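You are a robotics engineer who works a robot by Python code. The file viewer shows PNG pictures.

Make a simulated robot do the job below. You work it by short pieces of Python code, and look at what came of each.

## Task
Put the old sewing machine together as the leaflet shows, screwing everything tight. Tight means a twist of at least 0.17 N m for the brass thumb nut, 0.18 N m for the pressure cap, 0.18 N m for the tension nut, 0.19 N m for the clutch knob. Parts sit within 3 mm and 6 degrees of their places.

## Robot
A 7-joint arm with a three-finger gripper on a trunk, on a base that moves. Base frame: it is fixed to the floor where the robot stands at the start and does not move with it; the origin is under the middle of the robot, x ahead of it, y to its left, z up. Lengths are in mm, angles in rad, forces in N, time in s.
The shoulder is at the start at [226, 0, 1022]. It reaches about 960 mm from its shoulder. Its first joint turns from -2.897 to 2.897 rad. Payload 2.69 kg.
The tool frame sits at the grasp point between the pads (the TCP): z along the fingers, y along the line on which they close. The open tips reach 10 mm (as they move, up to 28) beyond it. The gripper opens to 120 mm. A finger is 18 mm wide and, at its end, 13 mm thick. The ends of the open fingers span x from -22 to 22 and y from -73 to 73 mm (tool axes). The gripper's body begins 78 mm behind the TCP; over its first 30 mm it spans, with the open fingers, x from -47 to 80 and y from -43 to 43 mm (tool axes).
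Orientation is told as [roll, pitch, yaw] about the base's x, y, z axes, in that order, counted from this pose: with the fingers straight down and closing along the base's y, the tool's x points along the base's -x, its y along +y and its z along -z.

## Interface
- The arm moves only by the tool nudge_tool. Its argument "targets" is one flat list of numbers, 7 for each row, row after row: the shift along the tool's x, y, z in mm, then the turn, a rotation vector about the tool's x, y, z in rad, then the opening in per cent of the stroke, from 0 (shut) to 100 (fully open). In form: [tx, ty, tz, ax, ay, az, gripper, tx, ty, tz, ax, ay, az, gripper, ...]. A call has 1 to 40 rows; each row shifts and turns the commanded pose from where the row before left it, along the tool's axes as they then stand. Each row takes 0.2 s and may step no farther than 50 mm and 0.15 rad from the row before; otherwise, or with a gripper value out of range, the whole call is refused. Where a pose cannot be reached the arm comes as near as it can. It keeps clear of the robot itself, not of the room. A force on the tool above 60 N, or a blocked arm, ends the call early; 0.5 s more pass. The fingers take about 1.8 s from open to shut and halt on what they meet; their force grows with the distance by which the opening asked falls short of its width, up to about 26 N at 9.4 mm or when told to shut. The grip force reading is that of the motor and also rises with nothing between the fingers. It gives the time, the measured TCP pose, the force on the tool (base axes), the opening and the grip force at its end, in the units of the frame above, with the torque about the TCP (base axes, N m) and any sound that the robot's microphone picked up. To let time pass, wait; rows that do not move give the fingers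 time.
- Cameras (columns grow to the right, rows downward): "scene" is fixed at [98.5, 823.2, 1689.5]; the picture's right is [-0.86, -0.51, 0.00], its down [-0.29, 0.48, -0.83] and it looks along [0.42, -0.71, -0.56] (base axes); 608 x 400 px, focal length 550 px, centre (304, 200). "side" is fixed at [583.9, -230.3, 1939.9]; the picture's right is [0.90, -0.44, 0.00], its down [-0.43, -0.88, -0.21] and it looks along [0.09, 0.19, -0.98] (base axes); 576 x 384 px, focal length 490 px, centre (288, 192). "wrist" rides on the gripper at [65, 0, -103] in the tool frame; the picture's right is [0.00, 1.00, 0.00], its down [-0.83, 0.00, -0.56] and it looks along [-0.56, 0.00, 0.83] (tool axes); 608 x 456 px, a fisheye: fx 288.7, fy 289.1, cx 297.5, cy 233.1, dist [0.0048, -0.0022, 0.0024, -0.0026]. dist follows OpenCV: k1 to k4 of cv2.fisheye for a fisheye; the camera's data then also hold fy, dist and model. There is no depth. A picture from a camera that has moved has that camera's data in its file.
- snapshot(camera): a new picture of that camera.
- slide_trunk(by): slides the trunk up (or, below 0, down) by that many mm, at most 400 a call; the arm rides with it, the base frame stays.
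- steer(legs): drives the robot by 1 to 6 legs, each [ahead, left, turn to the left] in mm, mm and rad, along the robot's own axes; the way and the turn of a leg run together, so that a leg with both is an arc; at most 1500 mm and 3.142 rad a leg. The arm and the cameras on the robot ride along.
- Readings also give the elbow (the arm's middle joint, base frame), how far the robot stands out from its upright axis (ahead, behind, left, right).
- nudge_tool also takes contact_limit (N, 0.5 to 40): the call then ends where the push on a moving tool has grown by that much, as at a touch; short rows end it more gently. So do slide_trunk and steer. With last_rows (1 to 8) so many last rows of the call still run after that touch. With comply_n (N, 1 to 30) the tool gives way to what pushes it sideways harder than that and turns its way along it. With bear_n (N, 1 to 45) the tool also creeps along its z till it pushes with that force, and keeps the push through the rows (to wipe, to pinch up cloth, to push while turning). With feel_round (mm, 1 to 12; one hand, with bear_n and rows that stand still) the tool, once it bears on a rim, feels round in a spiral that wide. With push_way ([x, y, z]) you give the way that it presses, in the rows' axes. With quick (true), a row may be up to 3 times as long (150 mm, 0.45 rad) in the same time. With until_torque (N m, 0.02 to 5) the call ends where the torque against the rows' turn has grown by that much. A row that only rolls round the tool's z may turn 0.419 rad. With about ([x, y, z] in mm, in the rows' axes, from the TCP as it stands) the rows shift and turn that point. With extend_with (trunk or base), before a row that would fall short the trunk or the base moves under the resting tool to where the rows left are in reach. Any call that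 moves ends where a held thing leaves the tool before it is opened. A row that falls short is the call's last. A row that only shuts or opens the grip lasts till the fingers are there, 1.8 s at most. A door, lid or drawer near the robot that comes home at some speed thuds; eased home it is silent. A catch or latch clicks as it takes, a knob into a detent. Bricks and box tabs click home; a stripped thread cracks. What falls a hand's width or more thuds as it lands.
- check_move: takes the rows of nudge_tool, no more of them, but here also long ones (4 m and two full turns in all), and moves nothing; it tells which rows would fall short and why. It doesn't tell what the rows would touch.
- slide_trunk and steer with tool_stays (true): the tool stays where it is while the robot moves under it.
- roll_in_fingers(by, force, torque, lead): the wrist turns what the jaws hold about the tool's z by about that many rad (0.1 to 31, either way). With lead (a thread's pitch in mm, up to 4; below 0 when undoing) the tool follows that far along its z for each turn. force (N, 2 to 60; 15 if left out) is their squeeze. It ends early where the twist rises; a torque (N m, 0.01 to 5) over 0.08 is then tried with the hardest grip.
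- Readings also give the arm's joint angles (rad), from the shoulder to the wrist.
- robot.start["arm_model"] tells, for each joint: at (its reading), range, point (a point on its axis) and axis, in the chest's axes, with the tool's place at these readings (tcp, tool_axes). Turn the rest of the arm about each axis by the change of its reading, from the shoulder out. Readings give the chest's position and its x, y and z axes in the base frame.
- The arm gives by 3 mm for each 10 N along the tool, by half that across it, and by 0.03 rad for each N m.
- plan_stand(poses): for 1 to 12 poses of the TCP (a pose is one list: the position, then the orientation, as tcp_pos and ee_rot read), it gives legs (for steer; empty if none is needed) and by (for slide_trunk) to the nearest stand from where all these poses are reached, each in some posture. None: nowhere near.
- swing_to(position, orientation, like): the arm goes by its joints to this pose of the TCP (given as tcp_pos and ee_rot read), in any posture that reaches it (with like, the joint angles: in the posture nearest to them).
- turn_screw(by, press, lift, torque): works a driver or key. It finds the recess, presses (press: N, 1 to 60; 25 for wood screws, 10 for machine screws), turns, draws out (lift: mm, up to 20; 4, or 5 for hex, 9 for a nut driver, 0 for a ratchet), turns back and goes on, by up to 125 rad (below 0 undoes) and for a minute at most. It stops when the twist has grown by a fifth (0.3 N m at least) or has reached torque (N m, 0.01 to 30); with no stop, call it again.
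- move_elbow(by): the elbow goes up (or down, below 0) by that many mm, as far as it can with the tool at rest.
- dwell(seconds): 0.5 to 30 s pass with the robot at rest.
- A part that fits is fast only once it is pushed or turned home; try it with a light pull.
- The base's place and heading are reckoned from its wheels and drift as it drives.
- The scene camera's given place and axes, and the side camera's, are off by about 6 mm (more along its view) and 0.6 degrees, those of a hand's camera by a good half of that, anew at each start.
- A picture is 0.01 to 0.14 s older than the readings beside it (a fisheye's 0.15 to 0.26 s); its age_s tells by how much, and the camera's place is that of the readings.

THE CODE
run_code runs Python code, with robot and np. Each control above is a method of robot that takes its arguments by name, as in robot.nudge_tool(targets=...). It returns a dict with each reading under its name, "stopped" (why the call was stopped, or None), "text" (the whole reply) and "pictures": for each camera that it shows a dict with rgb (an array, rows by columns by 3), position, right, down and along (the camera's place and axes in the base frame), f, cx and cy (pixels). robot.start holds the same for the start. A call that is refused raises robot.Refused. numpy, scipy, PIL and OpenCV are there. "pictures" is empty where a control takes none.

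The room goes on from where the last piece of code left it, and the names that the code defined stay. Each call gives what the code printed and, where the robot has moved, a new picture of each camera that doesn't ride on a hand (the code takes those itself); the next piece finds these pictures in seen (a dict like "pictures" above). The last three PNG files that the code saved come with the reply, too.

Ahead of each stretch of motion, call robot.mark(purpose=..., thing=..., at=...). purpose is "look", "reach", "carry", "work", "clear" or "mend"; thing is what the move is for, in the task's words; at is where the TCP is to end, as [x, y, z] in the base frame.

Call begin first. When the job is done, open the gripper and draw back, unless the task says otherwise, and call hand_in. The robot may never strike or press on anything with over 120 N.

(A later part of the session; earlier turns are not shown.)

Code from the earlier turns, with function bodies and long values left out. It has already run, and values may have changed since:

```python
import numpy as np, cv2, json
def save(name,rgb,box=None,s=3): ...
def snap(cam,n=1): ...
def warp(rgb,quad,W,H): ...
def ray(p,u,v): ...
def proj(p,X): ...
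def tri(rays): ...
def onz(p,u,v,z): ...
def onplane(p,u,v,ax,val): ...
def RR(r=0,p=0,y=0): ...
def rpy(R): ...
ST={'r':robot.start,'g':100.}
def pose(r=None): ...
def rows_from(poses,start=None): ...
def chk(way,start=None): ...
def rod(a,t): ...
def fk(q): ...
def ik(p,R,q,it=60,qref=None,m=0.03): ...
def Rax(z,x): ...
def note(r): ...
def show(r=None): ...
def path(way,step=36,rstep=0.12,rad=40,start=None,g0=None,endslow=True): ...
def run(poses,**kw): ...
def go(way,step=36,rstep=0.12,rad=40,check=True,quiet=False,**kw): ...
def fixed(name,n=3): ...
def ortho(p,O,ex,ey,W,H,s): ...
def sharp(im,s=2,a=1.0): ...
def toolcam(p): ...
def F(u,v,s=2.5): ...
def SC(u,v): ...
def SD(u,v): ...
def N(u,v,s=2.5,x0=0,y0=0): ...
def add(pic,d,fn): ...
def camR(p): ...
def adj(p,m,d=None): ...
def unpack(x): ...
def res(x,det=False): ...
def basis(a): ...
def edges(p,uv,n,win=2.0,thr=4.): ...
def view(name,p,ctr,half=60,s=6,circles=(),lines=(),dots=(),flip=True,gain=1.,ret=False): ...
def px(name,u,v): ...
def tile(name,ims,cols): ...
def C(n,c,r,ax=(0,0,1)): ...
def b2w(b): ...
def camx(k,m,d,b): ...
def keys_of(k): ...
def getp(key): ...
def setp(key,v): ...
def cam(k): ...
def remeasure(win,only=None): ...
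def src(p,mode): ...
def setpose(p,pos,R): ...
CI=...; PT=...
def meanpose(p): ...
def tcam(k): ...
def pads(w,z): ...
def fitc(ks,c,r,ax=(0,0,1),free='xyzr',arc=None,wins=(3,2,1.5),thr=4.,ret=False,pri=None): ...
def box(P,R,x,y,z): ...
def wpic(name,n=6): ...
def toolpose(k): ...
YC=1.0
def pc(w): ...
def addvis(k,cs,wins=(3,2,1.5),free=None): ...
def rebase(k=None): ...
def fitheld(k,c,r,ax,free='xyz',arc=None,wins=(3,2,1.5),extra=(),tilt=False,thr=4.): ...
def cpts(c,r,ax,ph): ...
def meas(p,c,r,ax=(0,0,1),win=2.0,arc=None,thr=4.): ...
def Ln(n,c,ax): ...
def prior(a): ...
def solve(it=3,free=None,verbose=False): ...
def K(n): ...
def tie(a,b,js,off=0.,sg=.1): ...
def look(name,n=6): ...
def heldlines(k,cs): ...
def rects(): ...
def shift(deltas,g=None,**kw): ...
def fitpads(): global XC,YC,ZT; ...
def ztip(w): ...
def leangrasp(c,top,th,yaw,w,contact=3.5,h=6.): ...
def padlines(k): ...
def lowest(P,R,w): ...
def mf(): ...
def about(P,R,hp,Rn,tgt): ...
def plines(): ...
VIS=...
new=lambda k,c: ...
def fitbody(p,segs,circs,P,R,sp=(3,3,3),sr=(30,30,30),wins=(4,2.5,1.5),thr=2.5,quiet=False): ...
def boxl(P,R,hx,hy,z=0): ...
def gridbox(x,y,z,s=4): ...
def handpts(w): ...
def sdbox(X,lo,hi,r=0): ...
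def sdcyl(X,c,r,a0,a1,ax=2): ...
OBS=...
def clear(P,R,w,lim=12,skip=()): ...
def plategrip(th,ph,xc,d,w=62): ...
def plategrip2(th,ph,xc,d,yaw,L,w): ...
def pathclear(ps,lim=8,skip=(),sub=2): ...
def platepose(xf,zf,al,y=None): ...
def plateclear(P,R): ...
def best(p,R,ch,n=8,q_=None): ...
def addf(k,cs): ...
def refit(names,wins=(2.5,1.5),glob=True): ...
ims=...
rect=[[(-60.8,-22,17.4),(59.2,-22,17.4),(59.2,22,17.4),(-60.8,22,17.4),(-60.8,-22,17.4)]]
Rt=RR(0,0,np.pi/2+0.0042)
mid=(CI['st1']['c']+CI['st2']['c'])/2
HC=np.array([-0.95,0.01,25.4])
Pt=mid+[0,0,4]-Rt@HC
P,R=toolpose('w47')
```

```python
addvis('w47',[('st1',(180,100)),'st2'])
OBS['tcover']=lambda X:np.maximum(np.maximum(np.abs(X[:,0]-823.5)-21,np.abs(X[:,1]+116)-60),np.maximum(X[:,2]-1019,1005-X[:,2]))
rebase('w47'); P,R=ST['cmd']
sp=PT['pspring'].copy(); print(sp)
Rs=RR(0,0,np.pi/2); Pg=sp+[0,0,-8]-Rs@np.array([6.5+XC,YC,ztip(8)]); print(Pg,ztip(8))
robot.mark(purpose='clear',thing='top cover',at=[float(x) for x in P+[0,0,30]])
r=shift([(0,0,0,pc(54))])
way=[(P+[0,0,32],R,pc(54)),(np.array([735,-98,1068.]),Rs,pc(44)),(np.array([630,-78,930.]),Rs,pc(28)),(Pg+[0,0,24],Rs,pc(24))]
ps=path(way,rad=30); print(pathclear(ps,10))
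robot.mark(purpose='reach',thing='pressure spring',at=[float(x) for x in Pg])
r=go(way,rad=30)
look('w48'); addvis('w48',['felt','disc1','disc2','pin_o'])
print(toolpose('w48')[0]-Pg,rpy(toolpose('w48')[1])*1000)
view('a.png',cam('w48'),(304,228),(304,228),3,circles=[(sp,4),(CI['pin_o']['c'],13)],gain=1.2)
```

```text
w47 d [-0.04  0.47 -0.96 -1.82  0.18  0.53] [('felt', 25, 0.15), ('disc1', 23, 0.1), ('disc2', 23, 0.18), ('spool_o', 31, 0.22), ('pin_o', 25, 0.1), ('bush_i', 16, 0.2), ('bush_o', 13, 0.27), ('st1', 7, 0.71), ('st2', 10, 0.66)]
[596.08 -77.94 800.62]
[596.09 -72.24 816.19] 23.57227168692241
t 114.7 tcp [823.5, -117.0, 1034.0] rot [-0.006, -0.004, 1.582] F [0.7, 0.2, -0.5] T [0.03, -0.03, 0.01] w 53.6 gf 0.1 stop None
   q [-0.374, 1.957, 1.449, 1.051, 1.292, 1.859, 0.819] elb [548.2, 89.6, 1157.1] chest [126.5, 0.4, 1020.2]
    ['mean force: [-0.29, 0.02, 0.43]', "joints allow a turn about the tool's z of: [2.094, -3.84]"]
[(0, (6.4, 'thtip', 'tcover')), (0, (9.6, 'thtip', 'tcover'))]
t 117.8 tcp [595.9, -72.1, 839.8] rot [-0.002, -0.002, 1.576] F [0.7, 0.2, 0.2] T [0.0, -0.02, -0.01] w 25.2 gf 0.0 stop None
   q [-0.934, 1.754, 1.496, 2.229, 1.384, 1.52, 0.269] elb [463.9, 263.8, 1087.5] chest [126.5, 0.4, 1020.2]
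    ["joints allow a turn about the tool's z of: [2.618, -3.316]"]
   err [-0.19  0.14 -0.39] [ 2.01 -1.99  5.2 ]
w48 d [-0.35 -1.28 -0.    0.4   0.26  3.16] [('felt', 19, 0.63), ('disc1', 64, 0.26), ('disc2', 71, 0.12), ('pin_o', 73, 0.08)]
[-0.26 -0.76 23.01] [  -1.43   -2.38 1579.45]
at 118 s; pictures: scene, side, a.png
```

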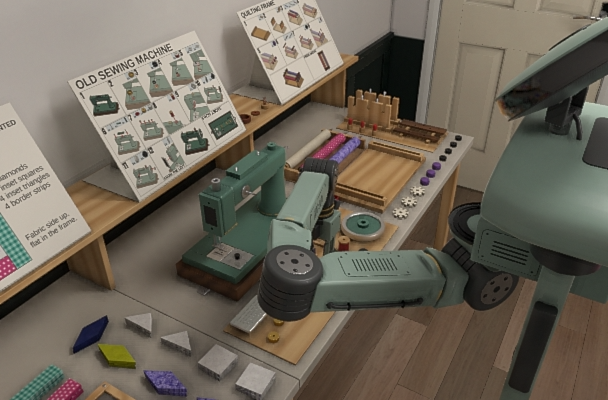

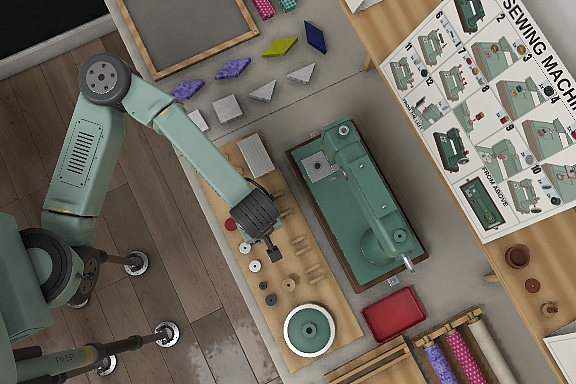

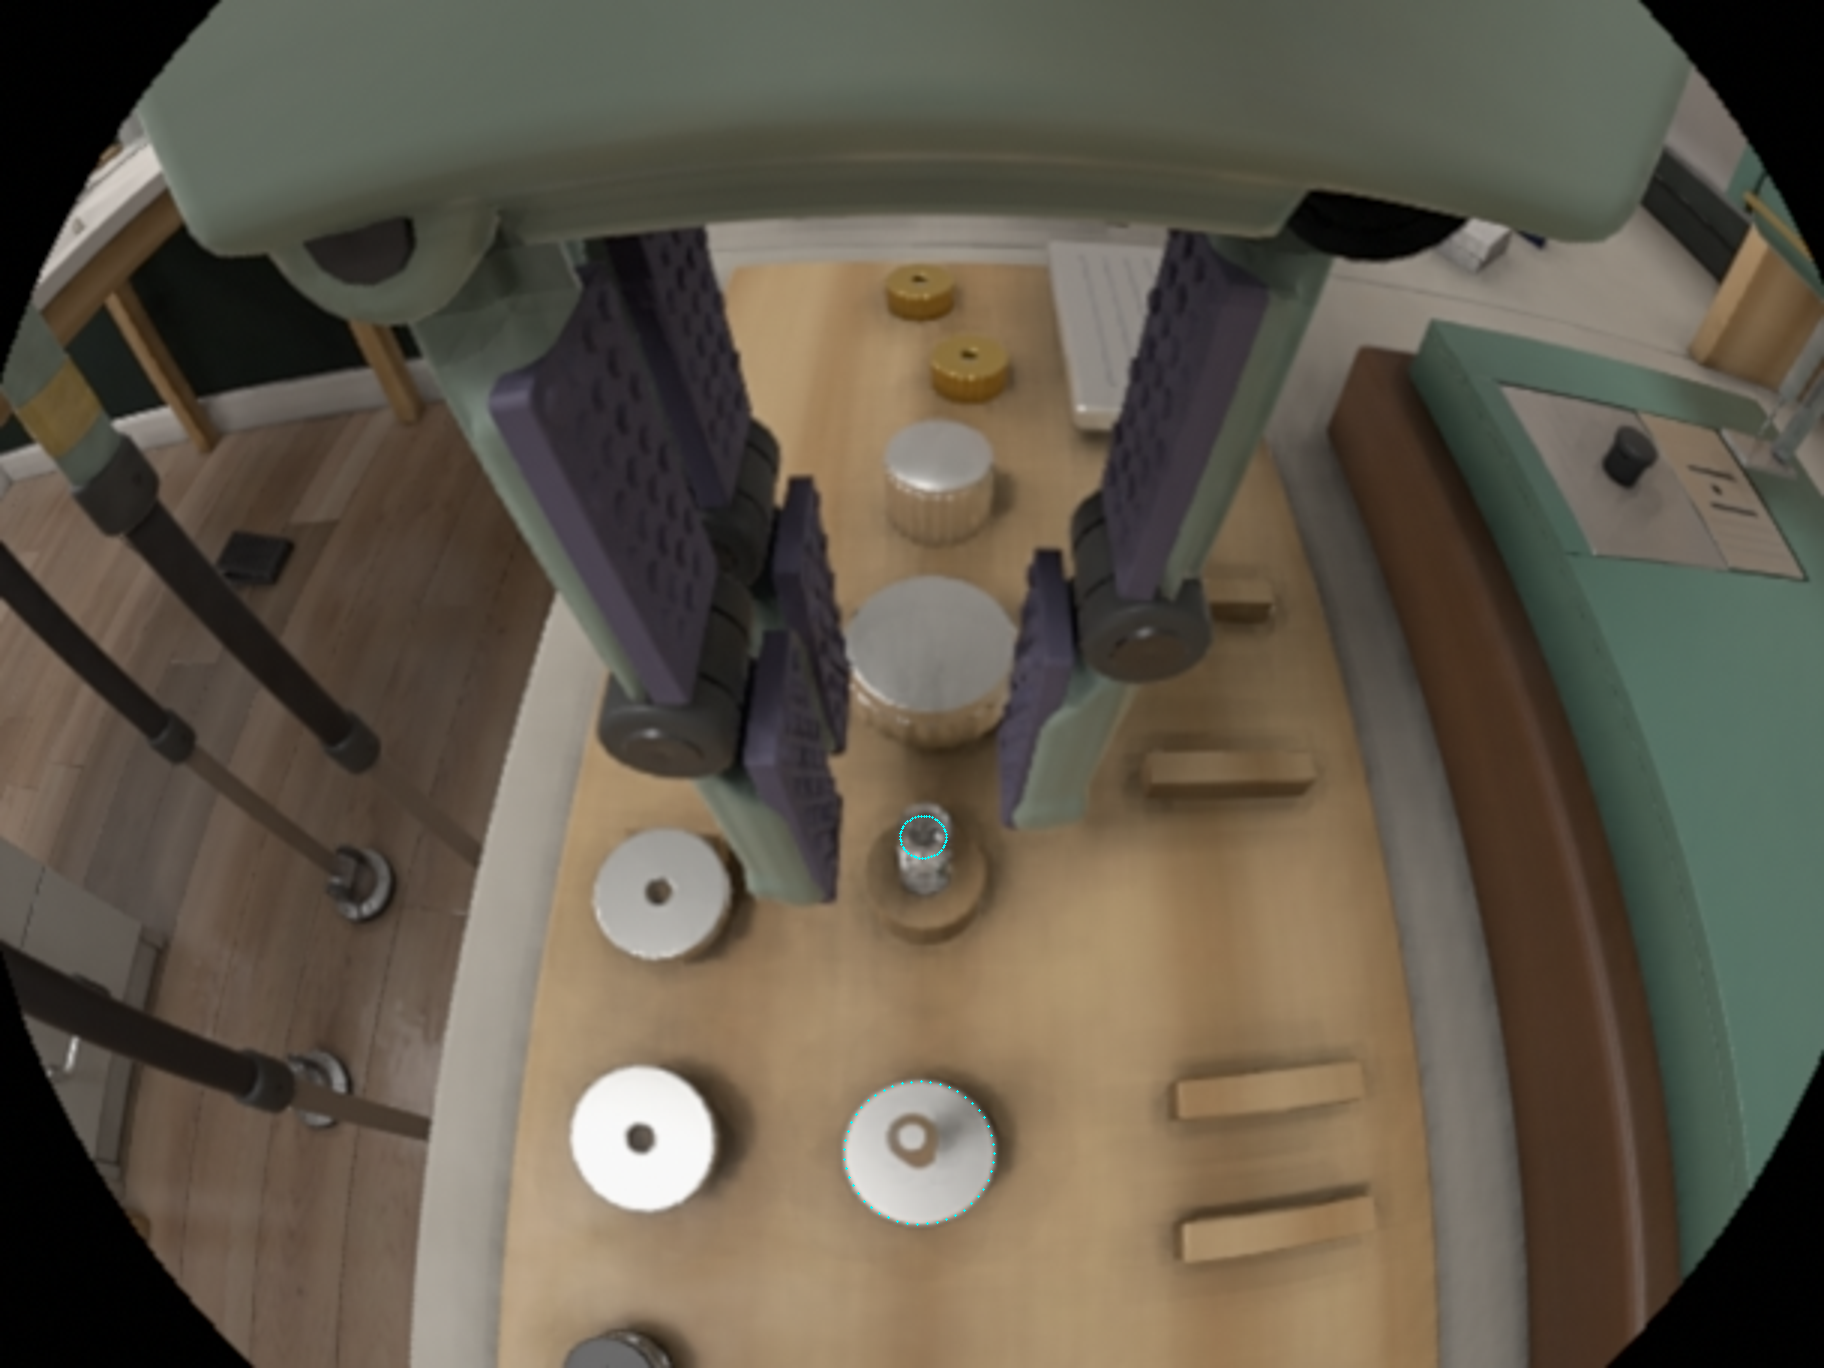

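```python
VIS[:]=[v for v in VIS if v[:2] not in (('w48','felt'),('w47','st1'),('w47','st2'))]
addvis('w48',['nutA_o','nutB_o','knob2'])
addvis('w47',['bush_i'])
C('cap_o',[595.5,33,788],15); C('clutch_o',[595,-22,780],20); C('sstand',[596,-78.2,779.5],10.5)
def ov(ks,ns,half=36,s=8,extra=(),cols=3,gain=1.2,name='a.png',ctr=None):
    cs=[(CI[n]['c'],CI[n]['r'],CI[n]['ax']) for n in ns]+list(extra)
    tile(name,[view('x',cam(k),cs[0][0] if ctr is None else ctr,half,s,circles=cs,ret=True,gain=gain) for k in ks],cols)
ov(['w48','w42','w41','w44','w1','w27'],['sstand'],extra=[(sp+[0,0,2],4.3),(sp+[0,0,-21],4.3)])
ov(['w48','w5','w46','w44','w1','w4'],['cap_o','clutch_o'],half=70,s=4,name='b.png',ctr=[595,0,780])
```

```text
w48 d [-0.35 -1.24 -0.01 -0.29  0.26  0.26] [('disc1', 64, 0.22), ('disc2', 71, 0.13), ('pin_o', 73, 0.07), ('nutA_o', 25, 0.26), ('nutB_o', 31, 0.2), ('knob2', 18, 0.26)]
w47 d [-0.13 -0.29 -0.95 -0.25 -0.06 -0.24] [('felt', 25, 0.17), ('disc1', 23, 0.09), ('disc2', 23, 0.2), ('spool_o', 31, 0.22), ('pin_o', 25, 0.09), ('bush_o', 12, 0.21), ('bush_i', 16, 0.2)]
at 118 s; pictures: a.png, b.png
```

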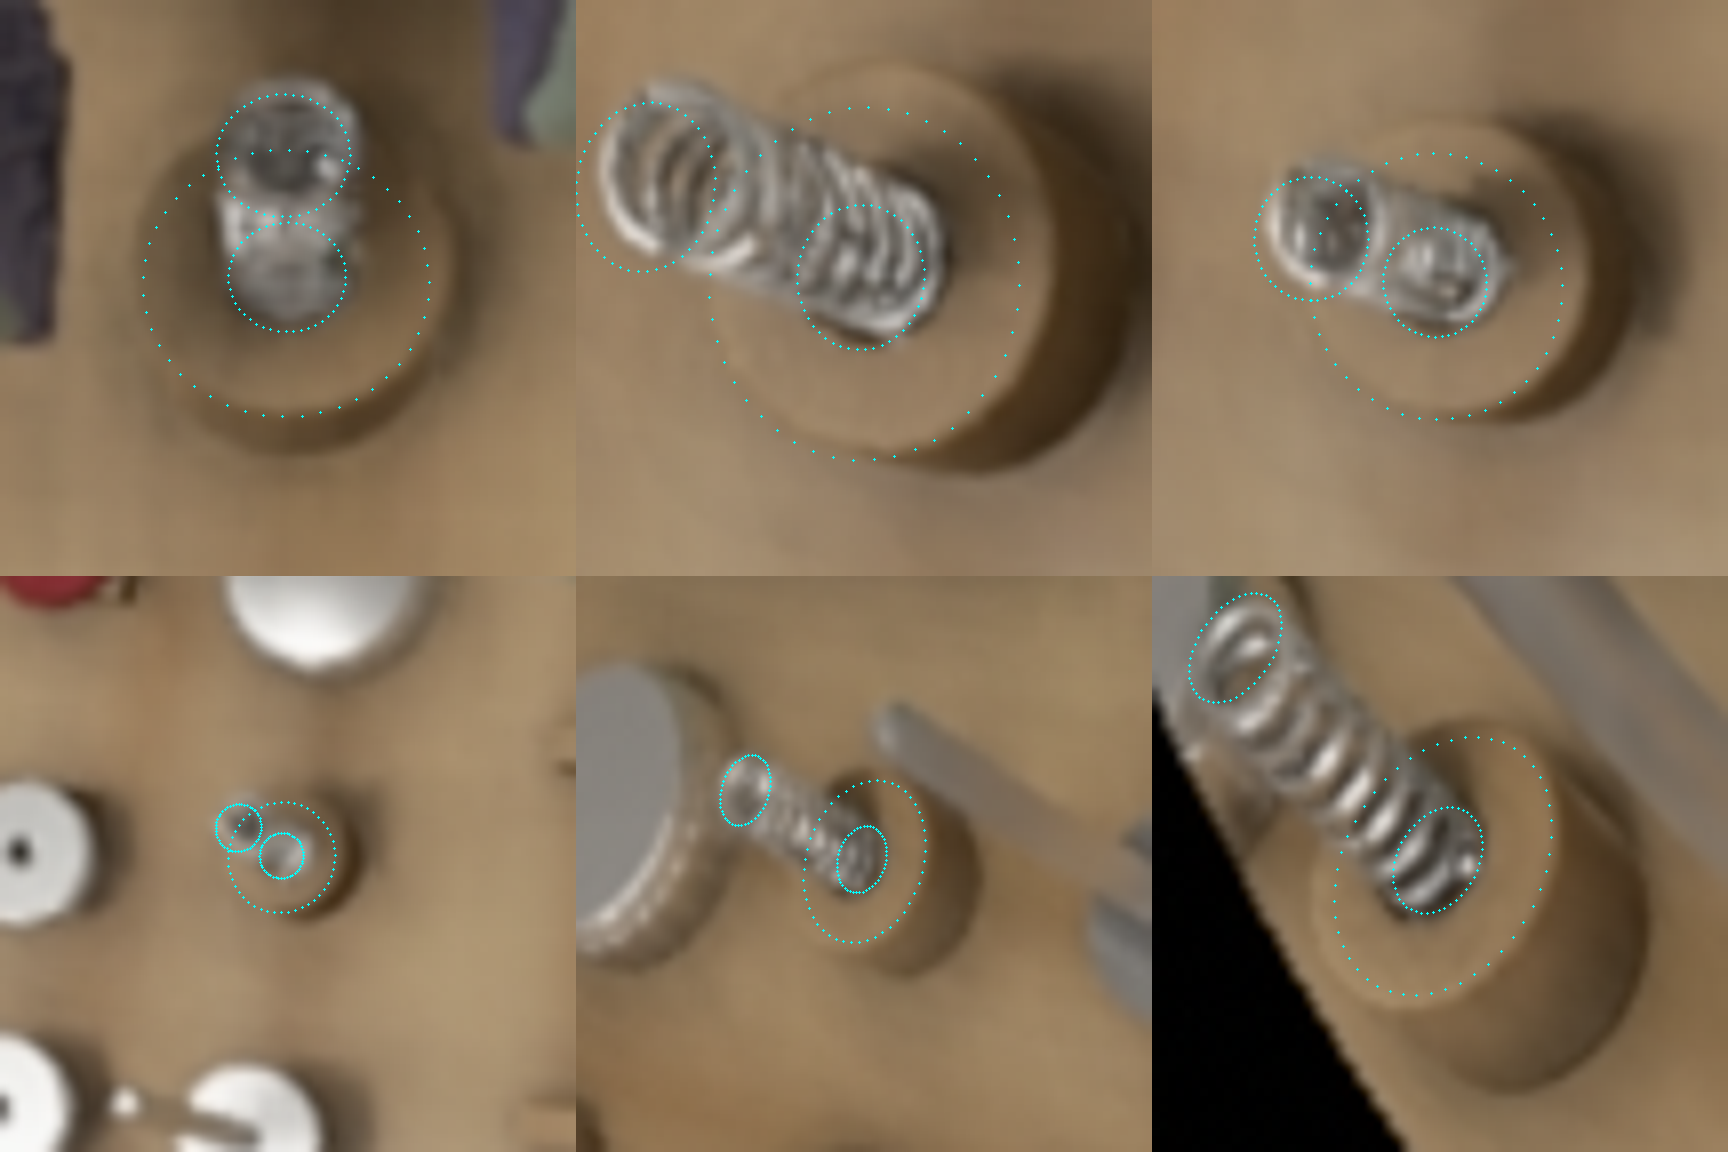

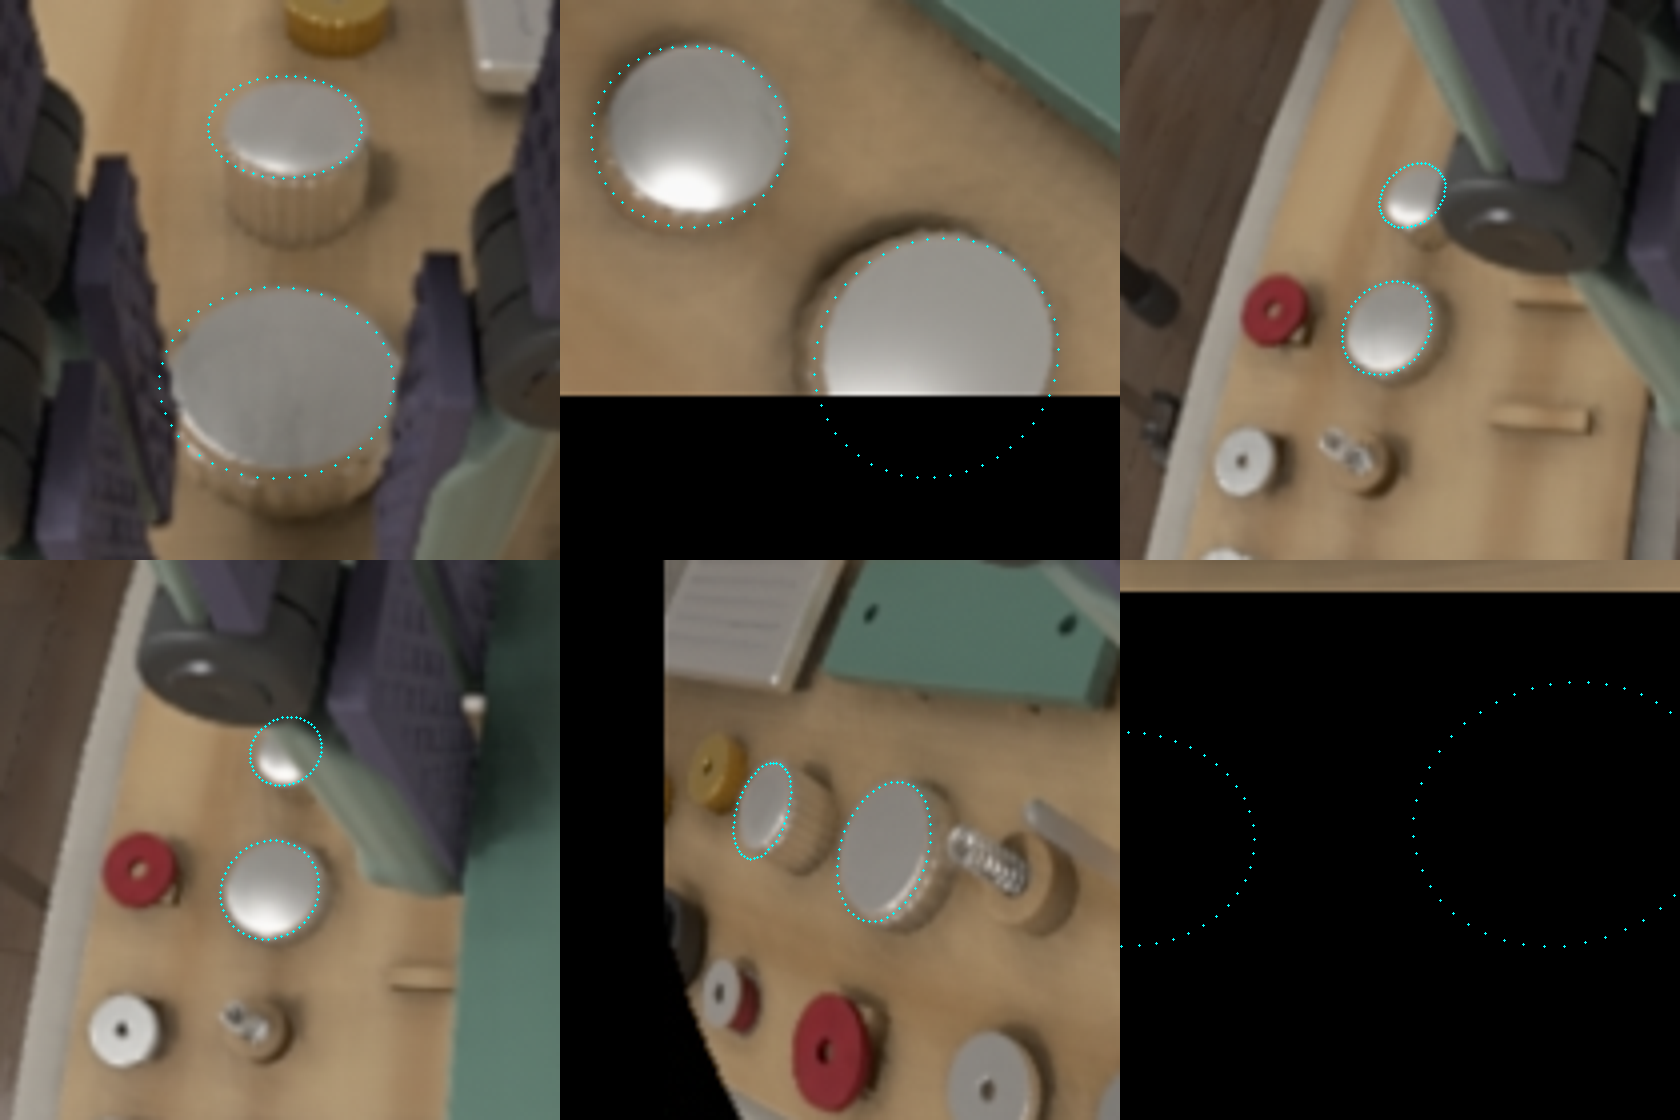

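```python
C('sstand',[596.5,-77.4,779.5],11.5); C('cap_o',[596.7,33,787.8],13.5); C('clutch_o',[596,-21.6,780.5],19); C('spr_t',[596.6,-77.3,802],4.0)
for k in ('w48','w42','w41','w27'): addf(k,[('sstand',(0,80))])
for k in ('w48','w5','w1'): addf(k,['cap_o'])
for k in ('w48','w5','w1','w44'): addf(k,['clutch_o'])
refit(['sstand','cap_o','clutch_o'],wins=(3,2,1.5))
s0=CI['sstand']['c']
ov(['w48','w42','w41','w44','w1','w27'],['sstand'],extra=[(s0*[1,1,0]+[0,0,802],4.2),(s0,4.2),(s0*[1,1,0]+[0,0,767.4],CI['sstand']['r'])])
ov(['w48','w5','w1','w44'],['cap_o','clutch_o'],half=70,s=5,cols=2,name='b.png',ctr=[595,0,780],extra=[(CI[n]['c']*[1,1,0]+[0,0,767.4],CI[n]['r']+1) for n in ('cap_o','clutch_o')])
```

```text
[('w19', 'bob_b', 12, 0.62), ('w22', 'Lleft', 26, 0.94), ('w34', 'Nf', 36, 1.17), ('w27', 'bedc', 2, 1.03), ('w31', 'recfl', 2, 1.29)]
sstand [596.25 -76.24 778.09] 11.61 [0.28 0.26 0.77 0.06]
cap_o [597.58  32.96 787.7 ] 13.83 [0.29 0.29 0.77 0.05]
clutch_o [596.27 -21.2  779.66] 19.01 [0.29 0.27 0.77 0.05]
at 118 s; pictures: a.png, b.png
```

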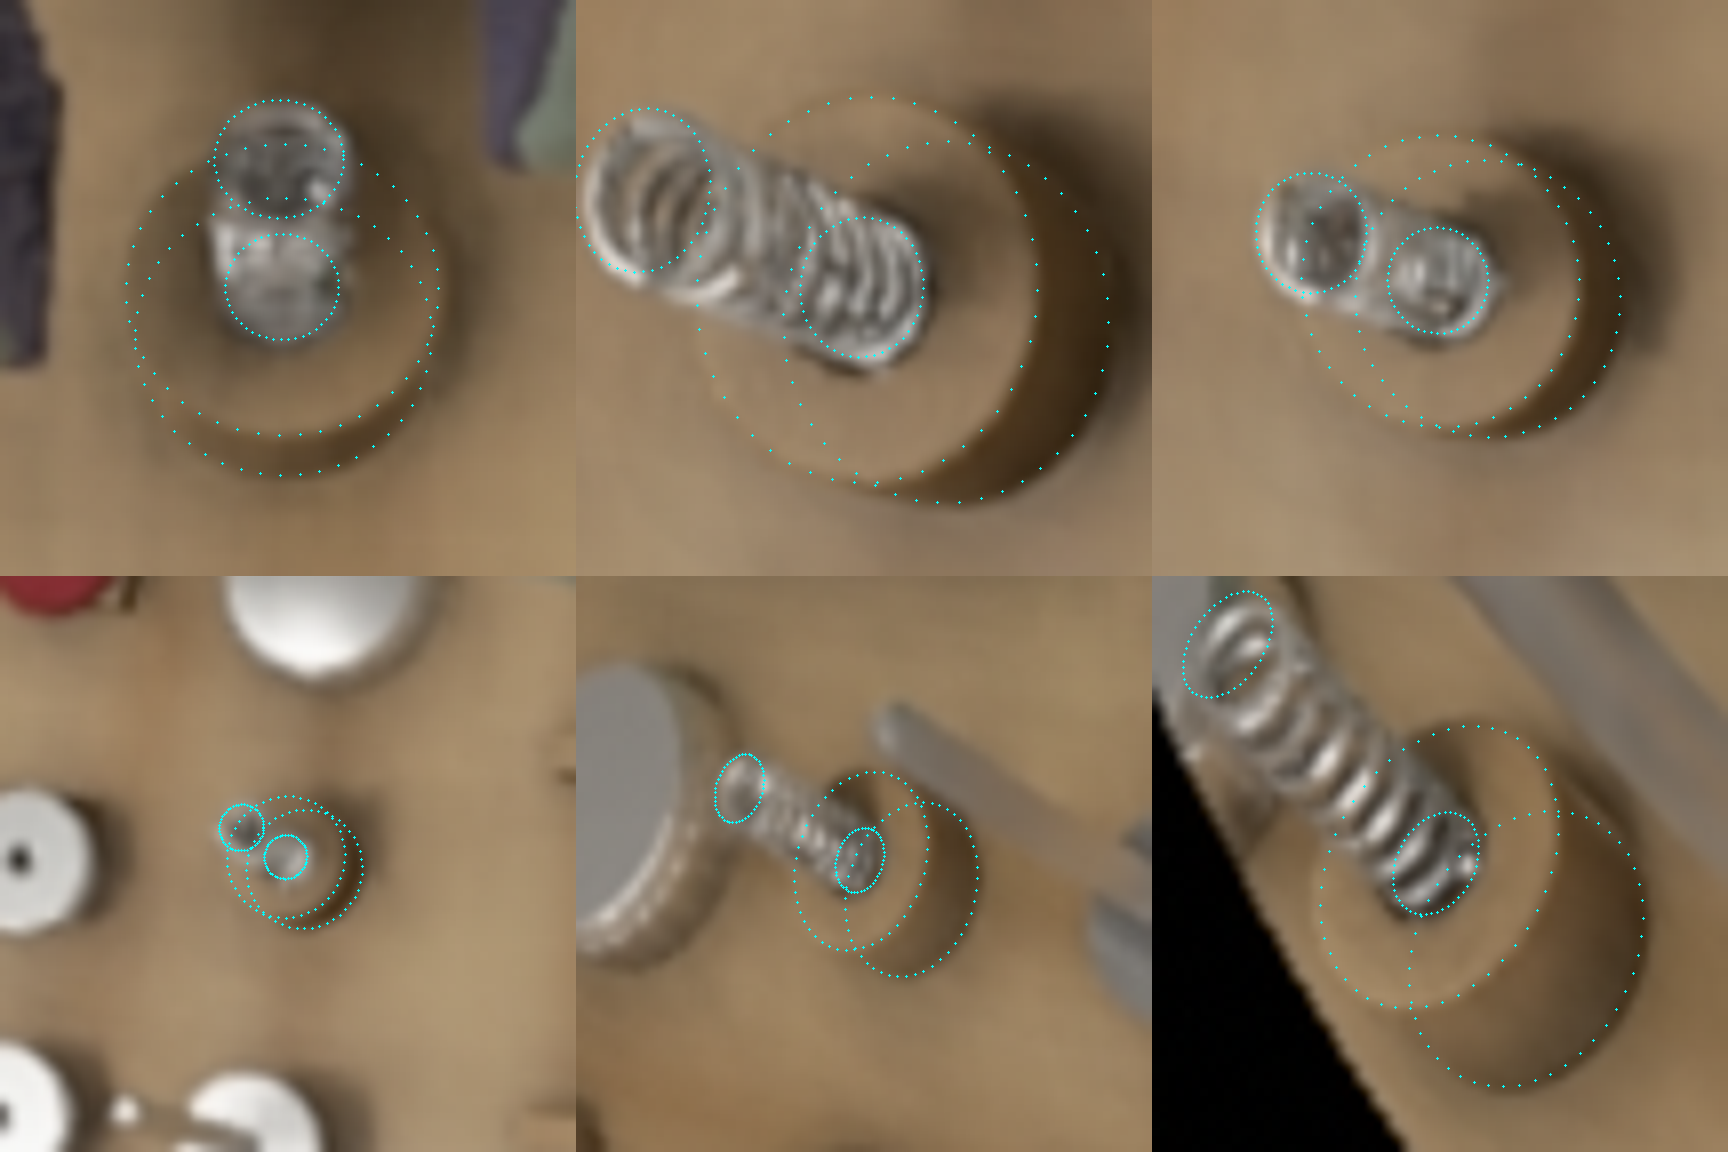

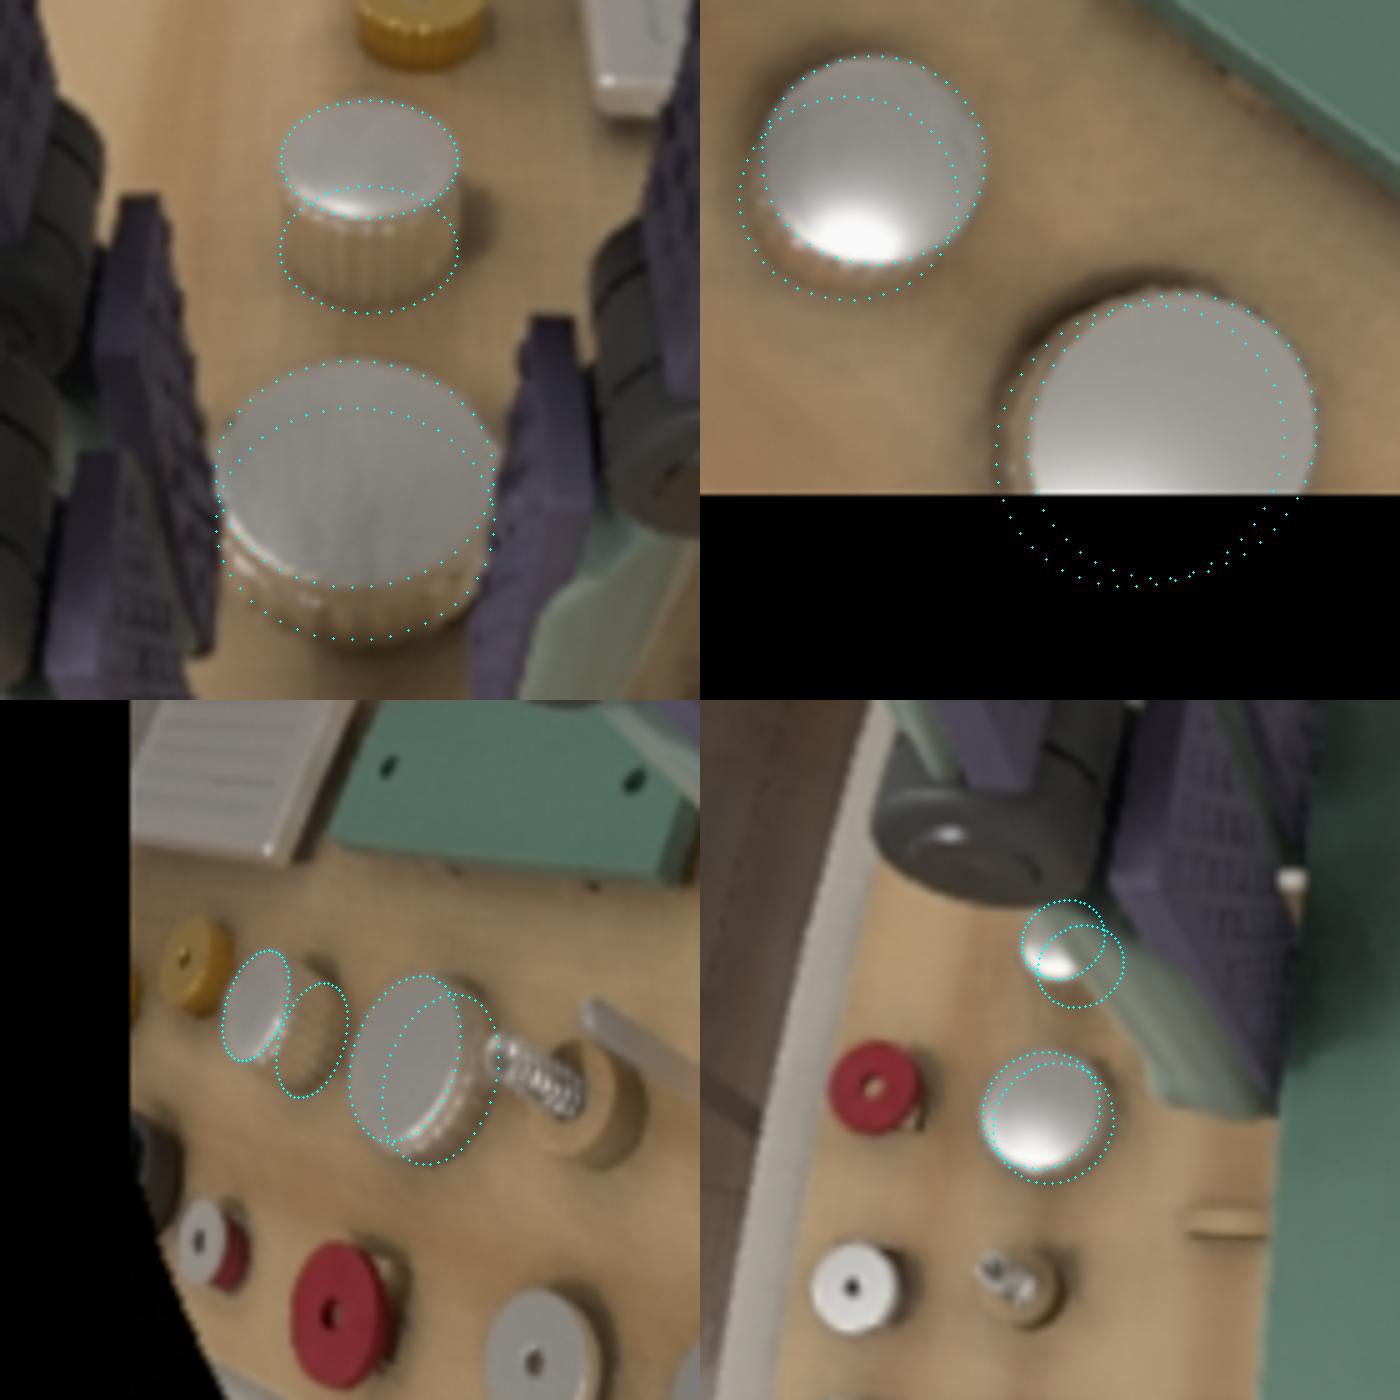

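```python
sp=np.array([596.4,-76.6,801.5]); Pg=sp+[0,0,-9]-Rs@np.array([6.5+XC,YC,ztip(8)]); print(Pg)
rebase('w48'); P,R=ST['cmd']; print(P-Pg)
r=go([(Pg+[0,0,10],Rs,pc(21)),(Pg,Rs,pc(19))],step=14)
look('w49'); addvis('w49',['disc1','disc2','pin_o','cap_o','nutB_o'])
P,R=toolpose('w49'); print(P-Pg, R.T@(sp-P))
view('a.png',cam('w49'),sp,(90,90),6,circles=[(sp,4.4)],lines=padlines('w49'),gain=1.2)
```

```text
[596.41 -70.9  816.07]
[-0.35 -1.97 22.96]
t 119.2 tcp [597.3, -71.5, 816.2] rot [-0.002, -0.001, 1.566] F [0.6, 0.4, -0.2] T [0.01, -0.02, 0.01] w 19.2 gf 0.1 stop None
   q [-0.934, 1.728, 1.552, 2.234, 1.438, 1.492, 0.278] elb [464.2, 266.4, 1076.5] chest [126.5, 0.4, 1020.2]
    ["joints allow a turn about the tool's z of: [2.618, -3.316]"]
   err [ 0.89 -0.6   0.13] [ 1.  -2.  -4.8]
w49 d [-0.11 -0.12  0.1  -0.08 -0.19  2.31] [('disc1', 69, 0.17), ('disc2', 81, 0.11), ('pin_o', 85, 0.07), ('cap_o', 47, 0.11), ('nutB_o', 32, 0.29)]
[ 0.71 -0.26  0.3 ] [ 5.46  0.74 14.87]
at 120 s; pictures: scene, side, a.png
```

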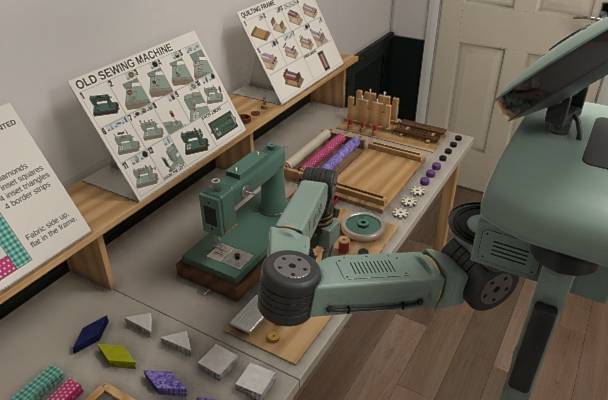

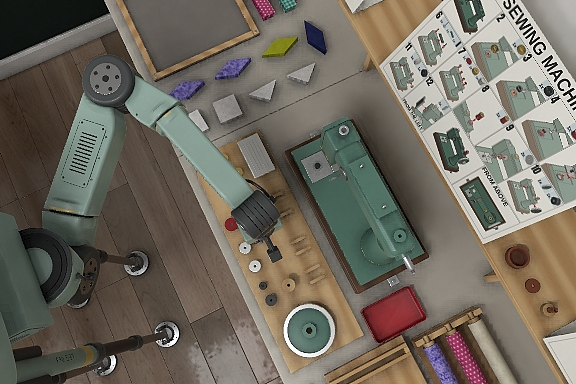

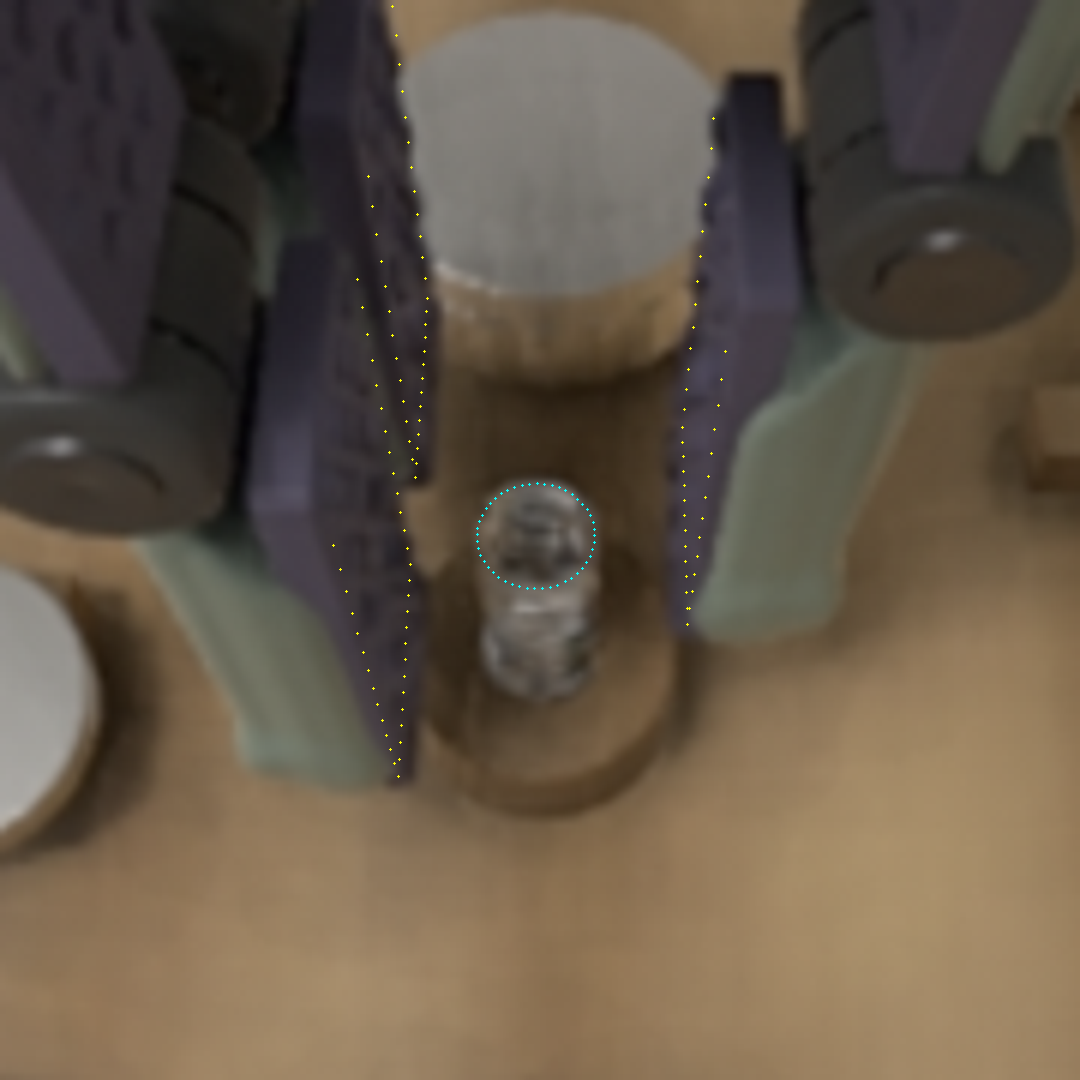

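```python
rebase('w49')
r=shift([(-.6,.2,-.3,pc(15)),(0,0,0,pc(2.5))])
look('w50'); print(mf()); addvis('w50',['disc1','disc2','pin_o','cap_o','nutB_o'])
P,R=toolpose('w50'); print(P-Pg, R.T@(sp-P))
view('a.png',cam('w50'),sp,(70,70),7,circles=[(sp,4.4)],gain=1.4)
```

```text
t 120.7 tcp [595.2, -71.5, 817.5] rot [-0.002, -0.001, 1.566] F [-1.0, 0.3, 0.6] T [0.0, -0.05, 0.05] w 9.7 gf 15.9 stop None
   q [-0.935, 1.728, 1.55, 2.239, 1.438, 1.491, 0.274] elb [464.6, 262.8, 1073.7] chest [126.5, 0.4, 1020.2]
    ["joints allow a turn about the tool's z of: [2.618, -3.316]"]
[ 0.37  0.12 -0.27]
w50 d [ 0.29  0.14 -0.61  0.53 -0.64  0.87] [('disc1', 72, 0.17), ('disc2', 81, 0.09), ('pin_o', 85, 0.07), ('cap_o', 47, 0.11), ('nutB_o', 32, 0.21)]
[-0.76  0.05  0.3 ] [ 5.77 -0.73 14.87]
at 121 s; pictures: scene, side, a.png
```

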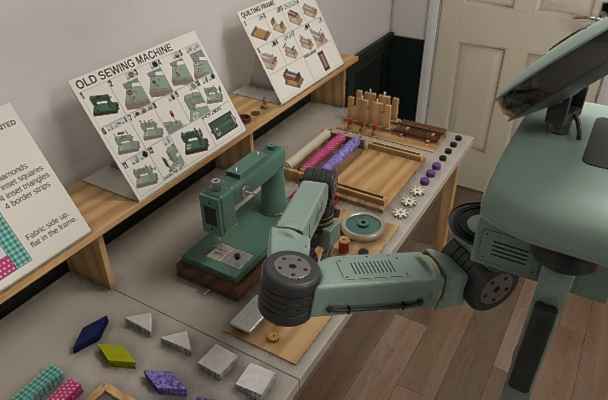

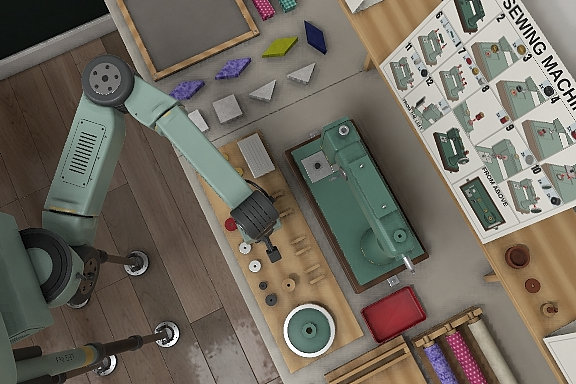

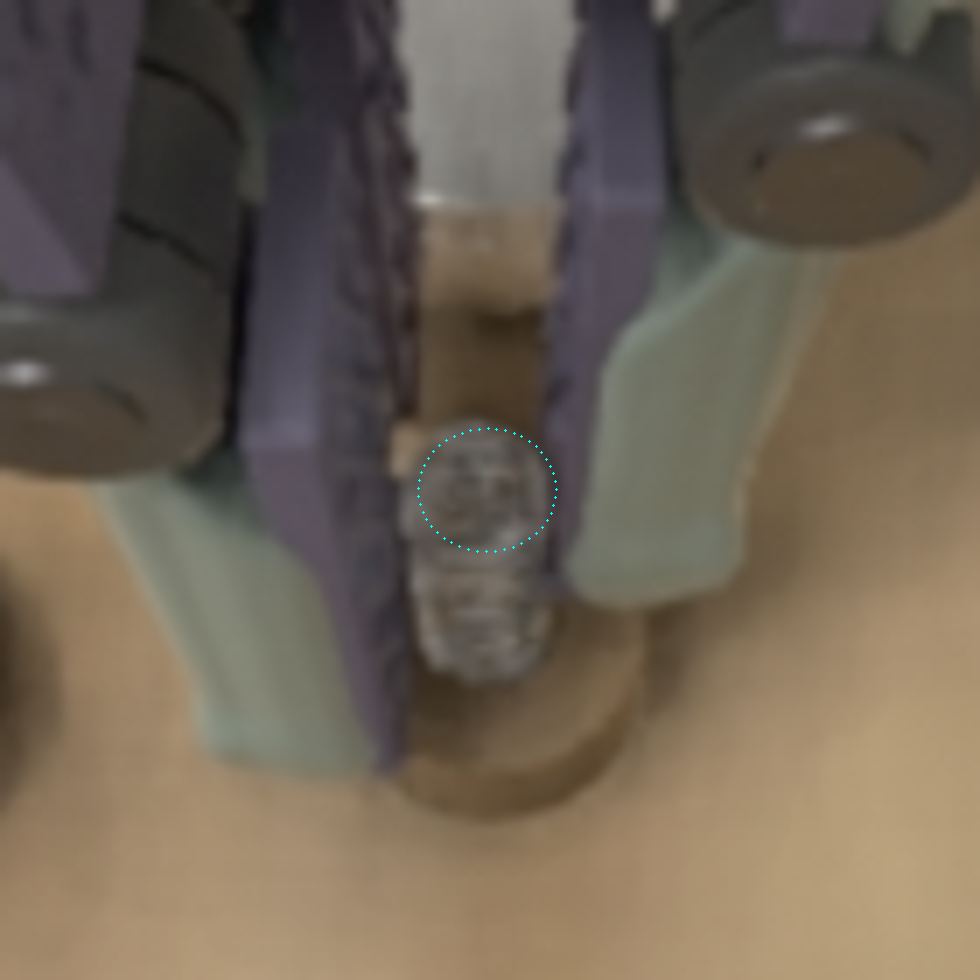

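```python
rebase('w50'); P,R=ST['cmd']; b=CI['bush_i']['c'].copy()
Pt=b+[0,0,9]-Rs@np.array([5.7,0,49]); print(Pt)
robot.mark(purpose='carry',thing='pressure spring',at=[float(x) for x in Pt-[0,0,32]])
r=shift([(.3,0,5),(0,0,10)])
way=[(P+[0,0,60],R,ST['g']),(np.array([650,-48,1030.]),Rs,ST['g']),(np.array([735,-15,1096.]),Rs,ST['g']),(Pt,Rs,ST['g'])]
print(pathclear(path(way),10,skip=('pspring',)))
r=go(way)
look('w51'); print(mf())
view('a.png',cam('w51'),(304,228),(304,228),3,circles=[(b,5.1),(b,10),(CI['st1']['c'],2)],gain=1.2)
```

```text
[ 823.32   11.51 1088.75]
t 122.0 tcp [596.8, -70.8, 829.9] rot [-0.002, -0.001, 1.566] F [-0.1, 0.1, -0.5] T [-0.02, 0.0, 0.03] w 9.7 gf 15.4 stop None
   q [-0.937, 1.744, 1.517, 2.231, 1.403, 1.508, 0.279] elb [461.7, 263.8, 1080.2] chest [126.5, 0.4, 1020.2]
    ["joints allow a turn about the tool's z of: [2.618, -3.316]"]
[]
t 125.0 tcp [821.9, 12.0, 1090.0] rot [0.001, 0.002, 1.576] F [0.4, 0.1, 0.2] T [-0.02, -0.01, 0.02] w 9.7 gf 15.4 stop None
   q [-0.557, 2.007, 1.379, 0.963, 1.297, 1.965, 1.061] elb [520.0, 140.2, 1174.9] chest [126.5, 0.4, 1020.2]
    ["joints allow a turn about the tool's z of: [1.92, -4.014]"]
   err [-1.42  0.49  1.25] [-2.    0.99  5.2 ]
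[ 0.01 -0.07  0.13]
at 126 s; pictures: scene, side, a.png
```

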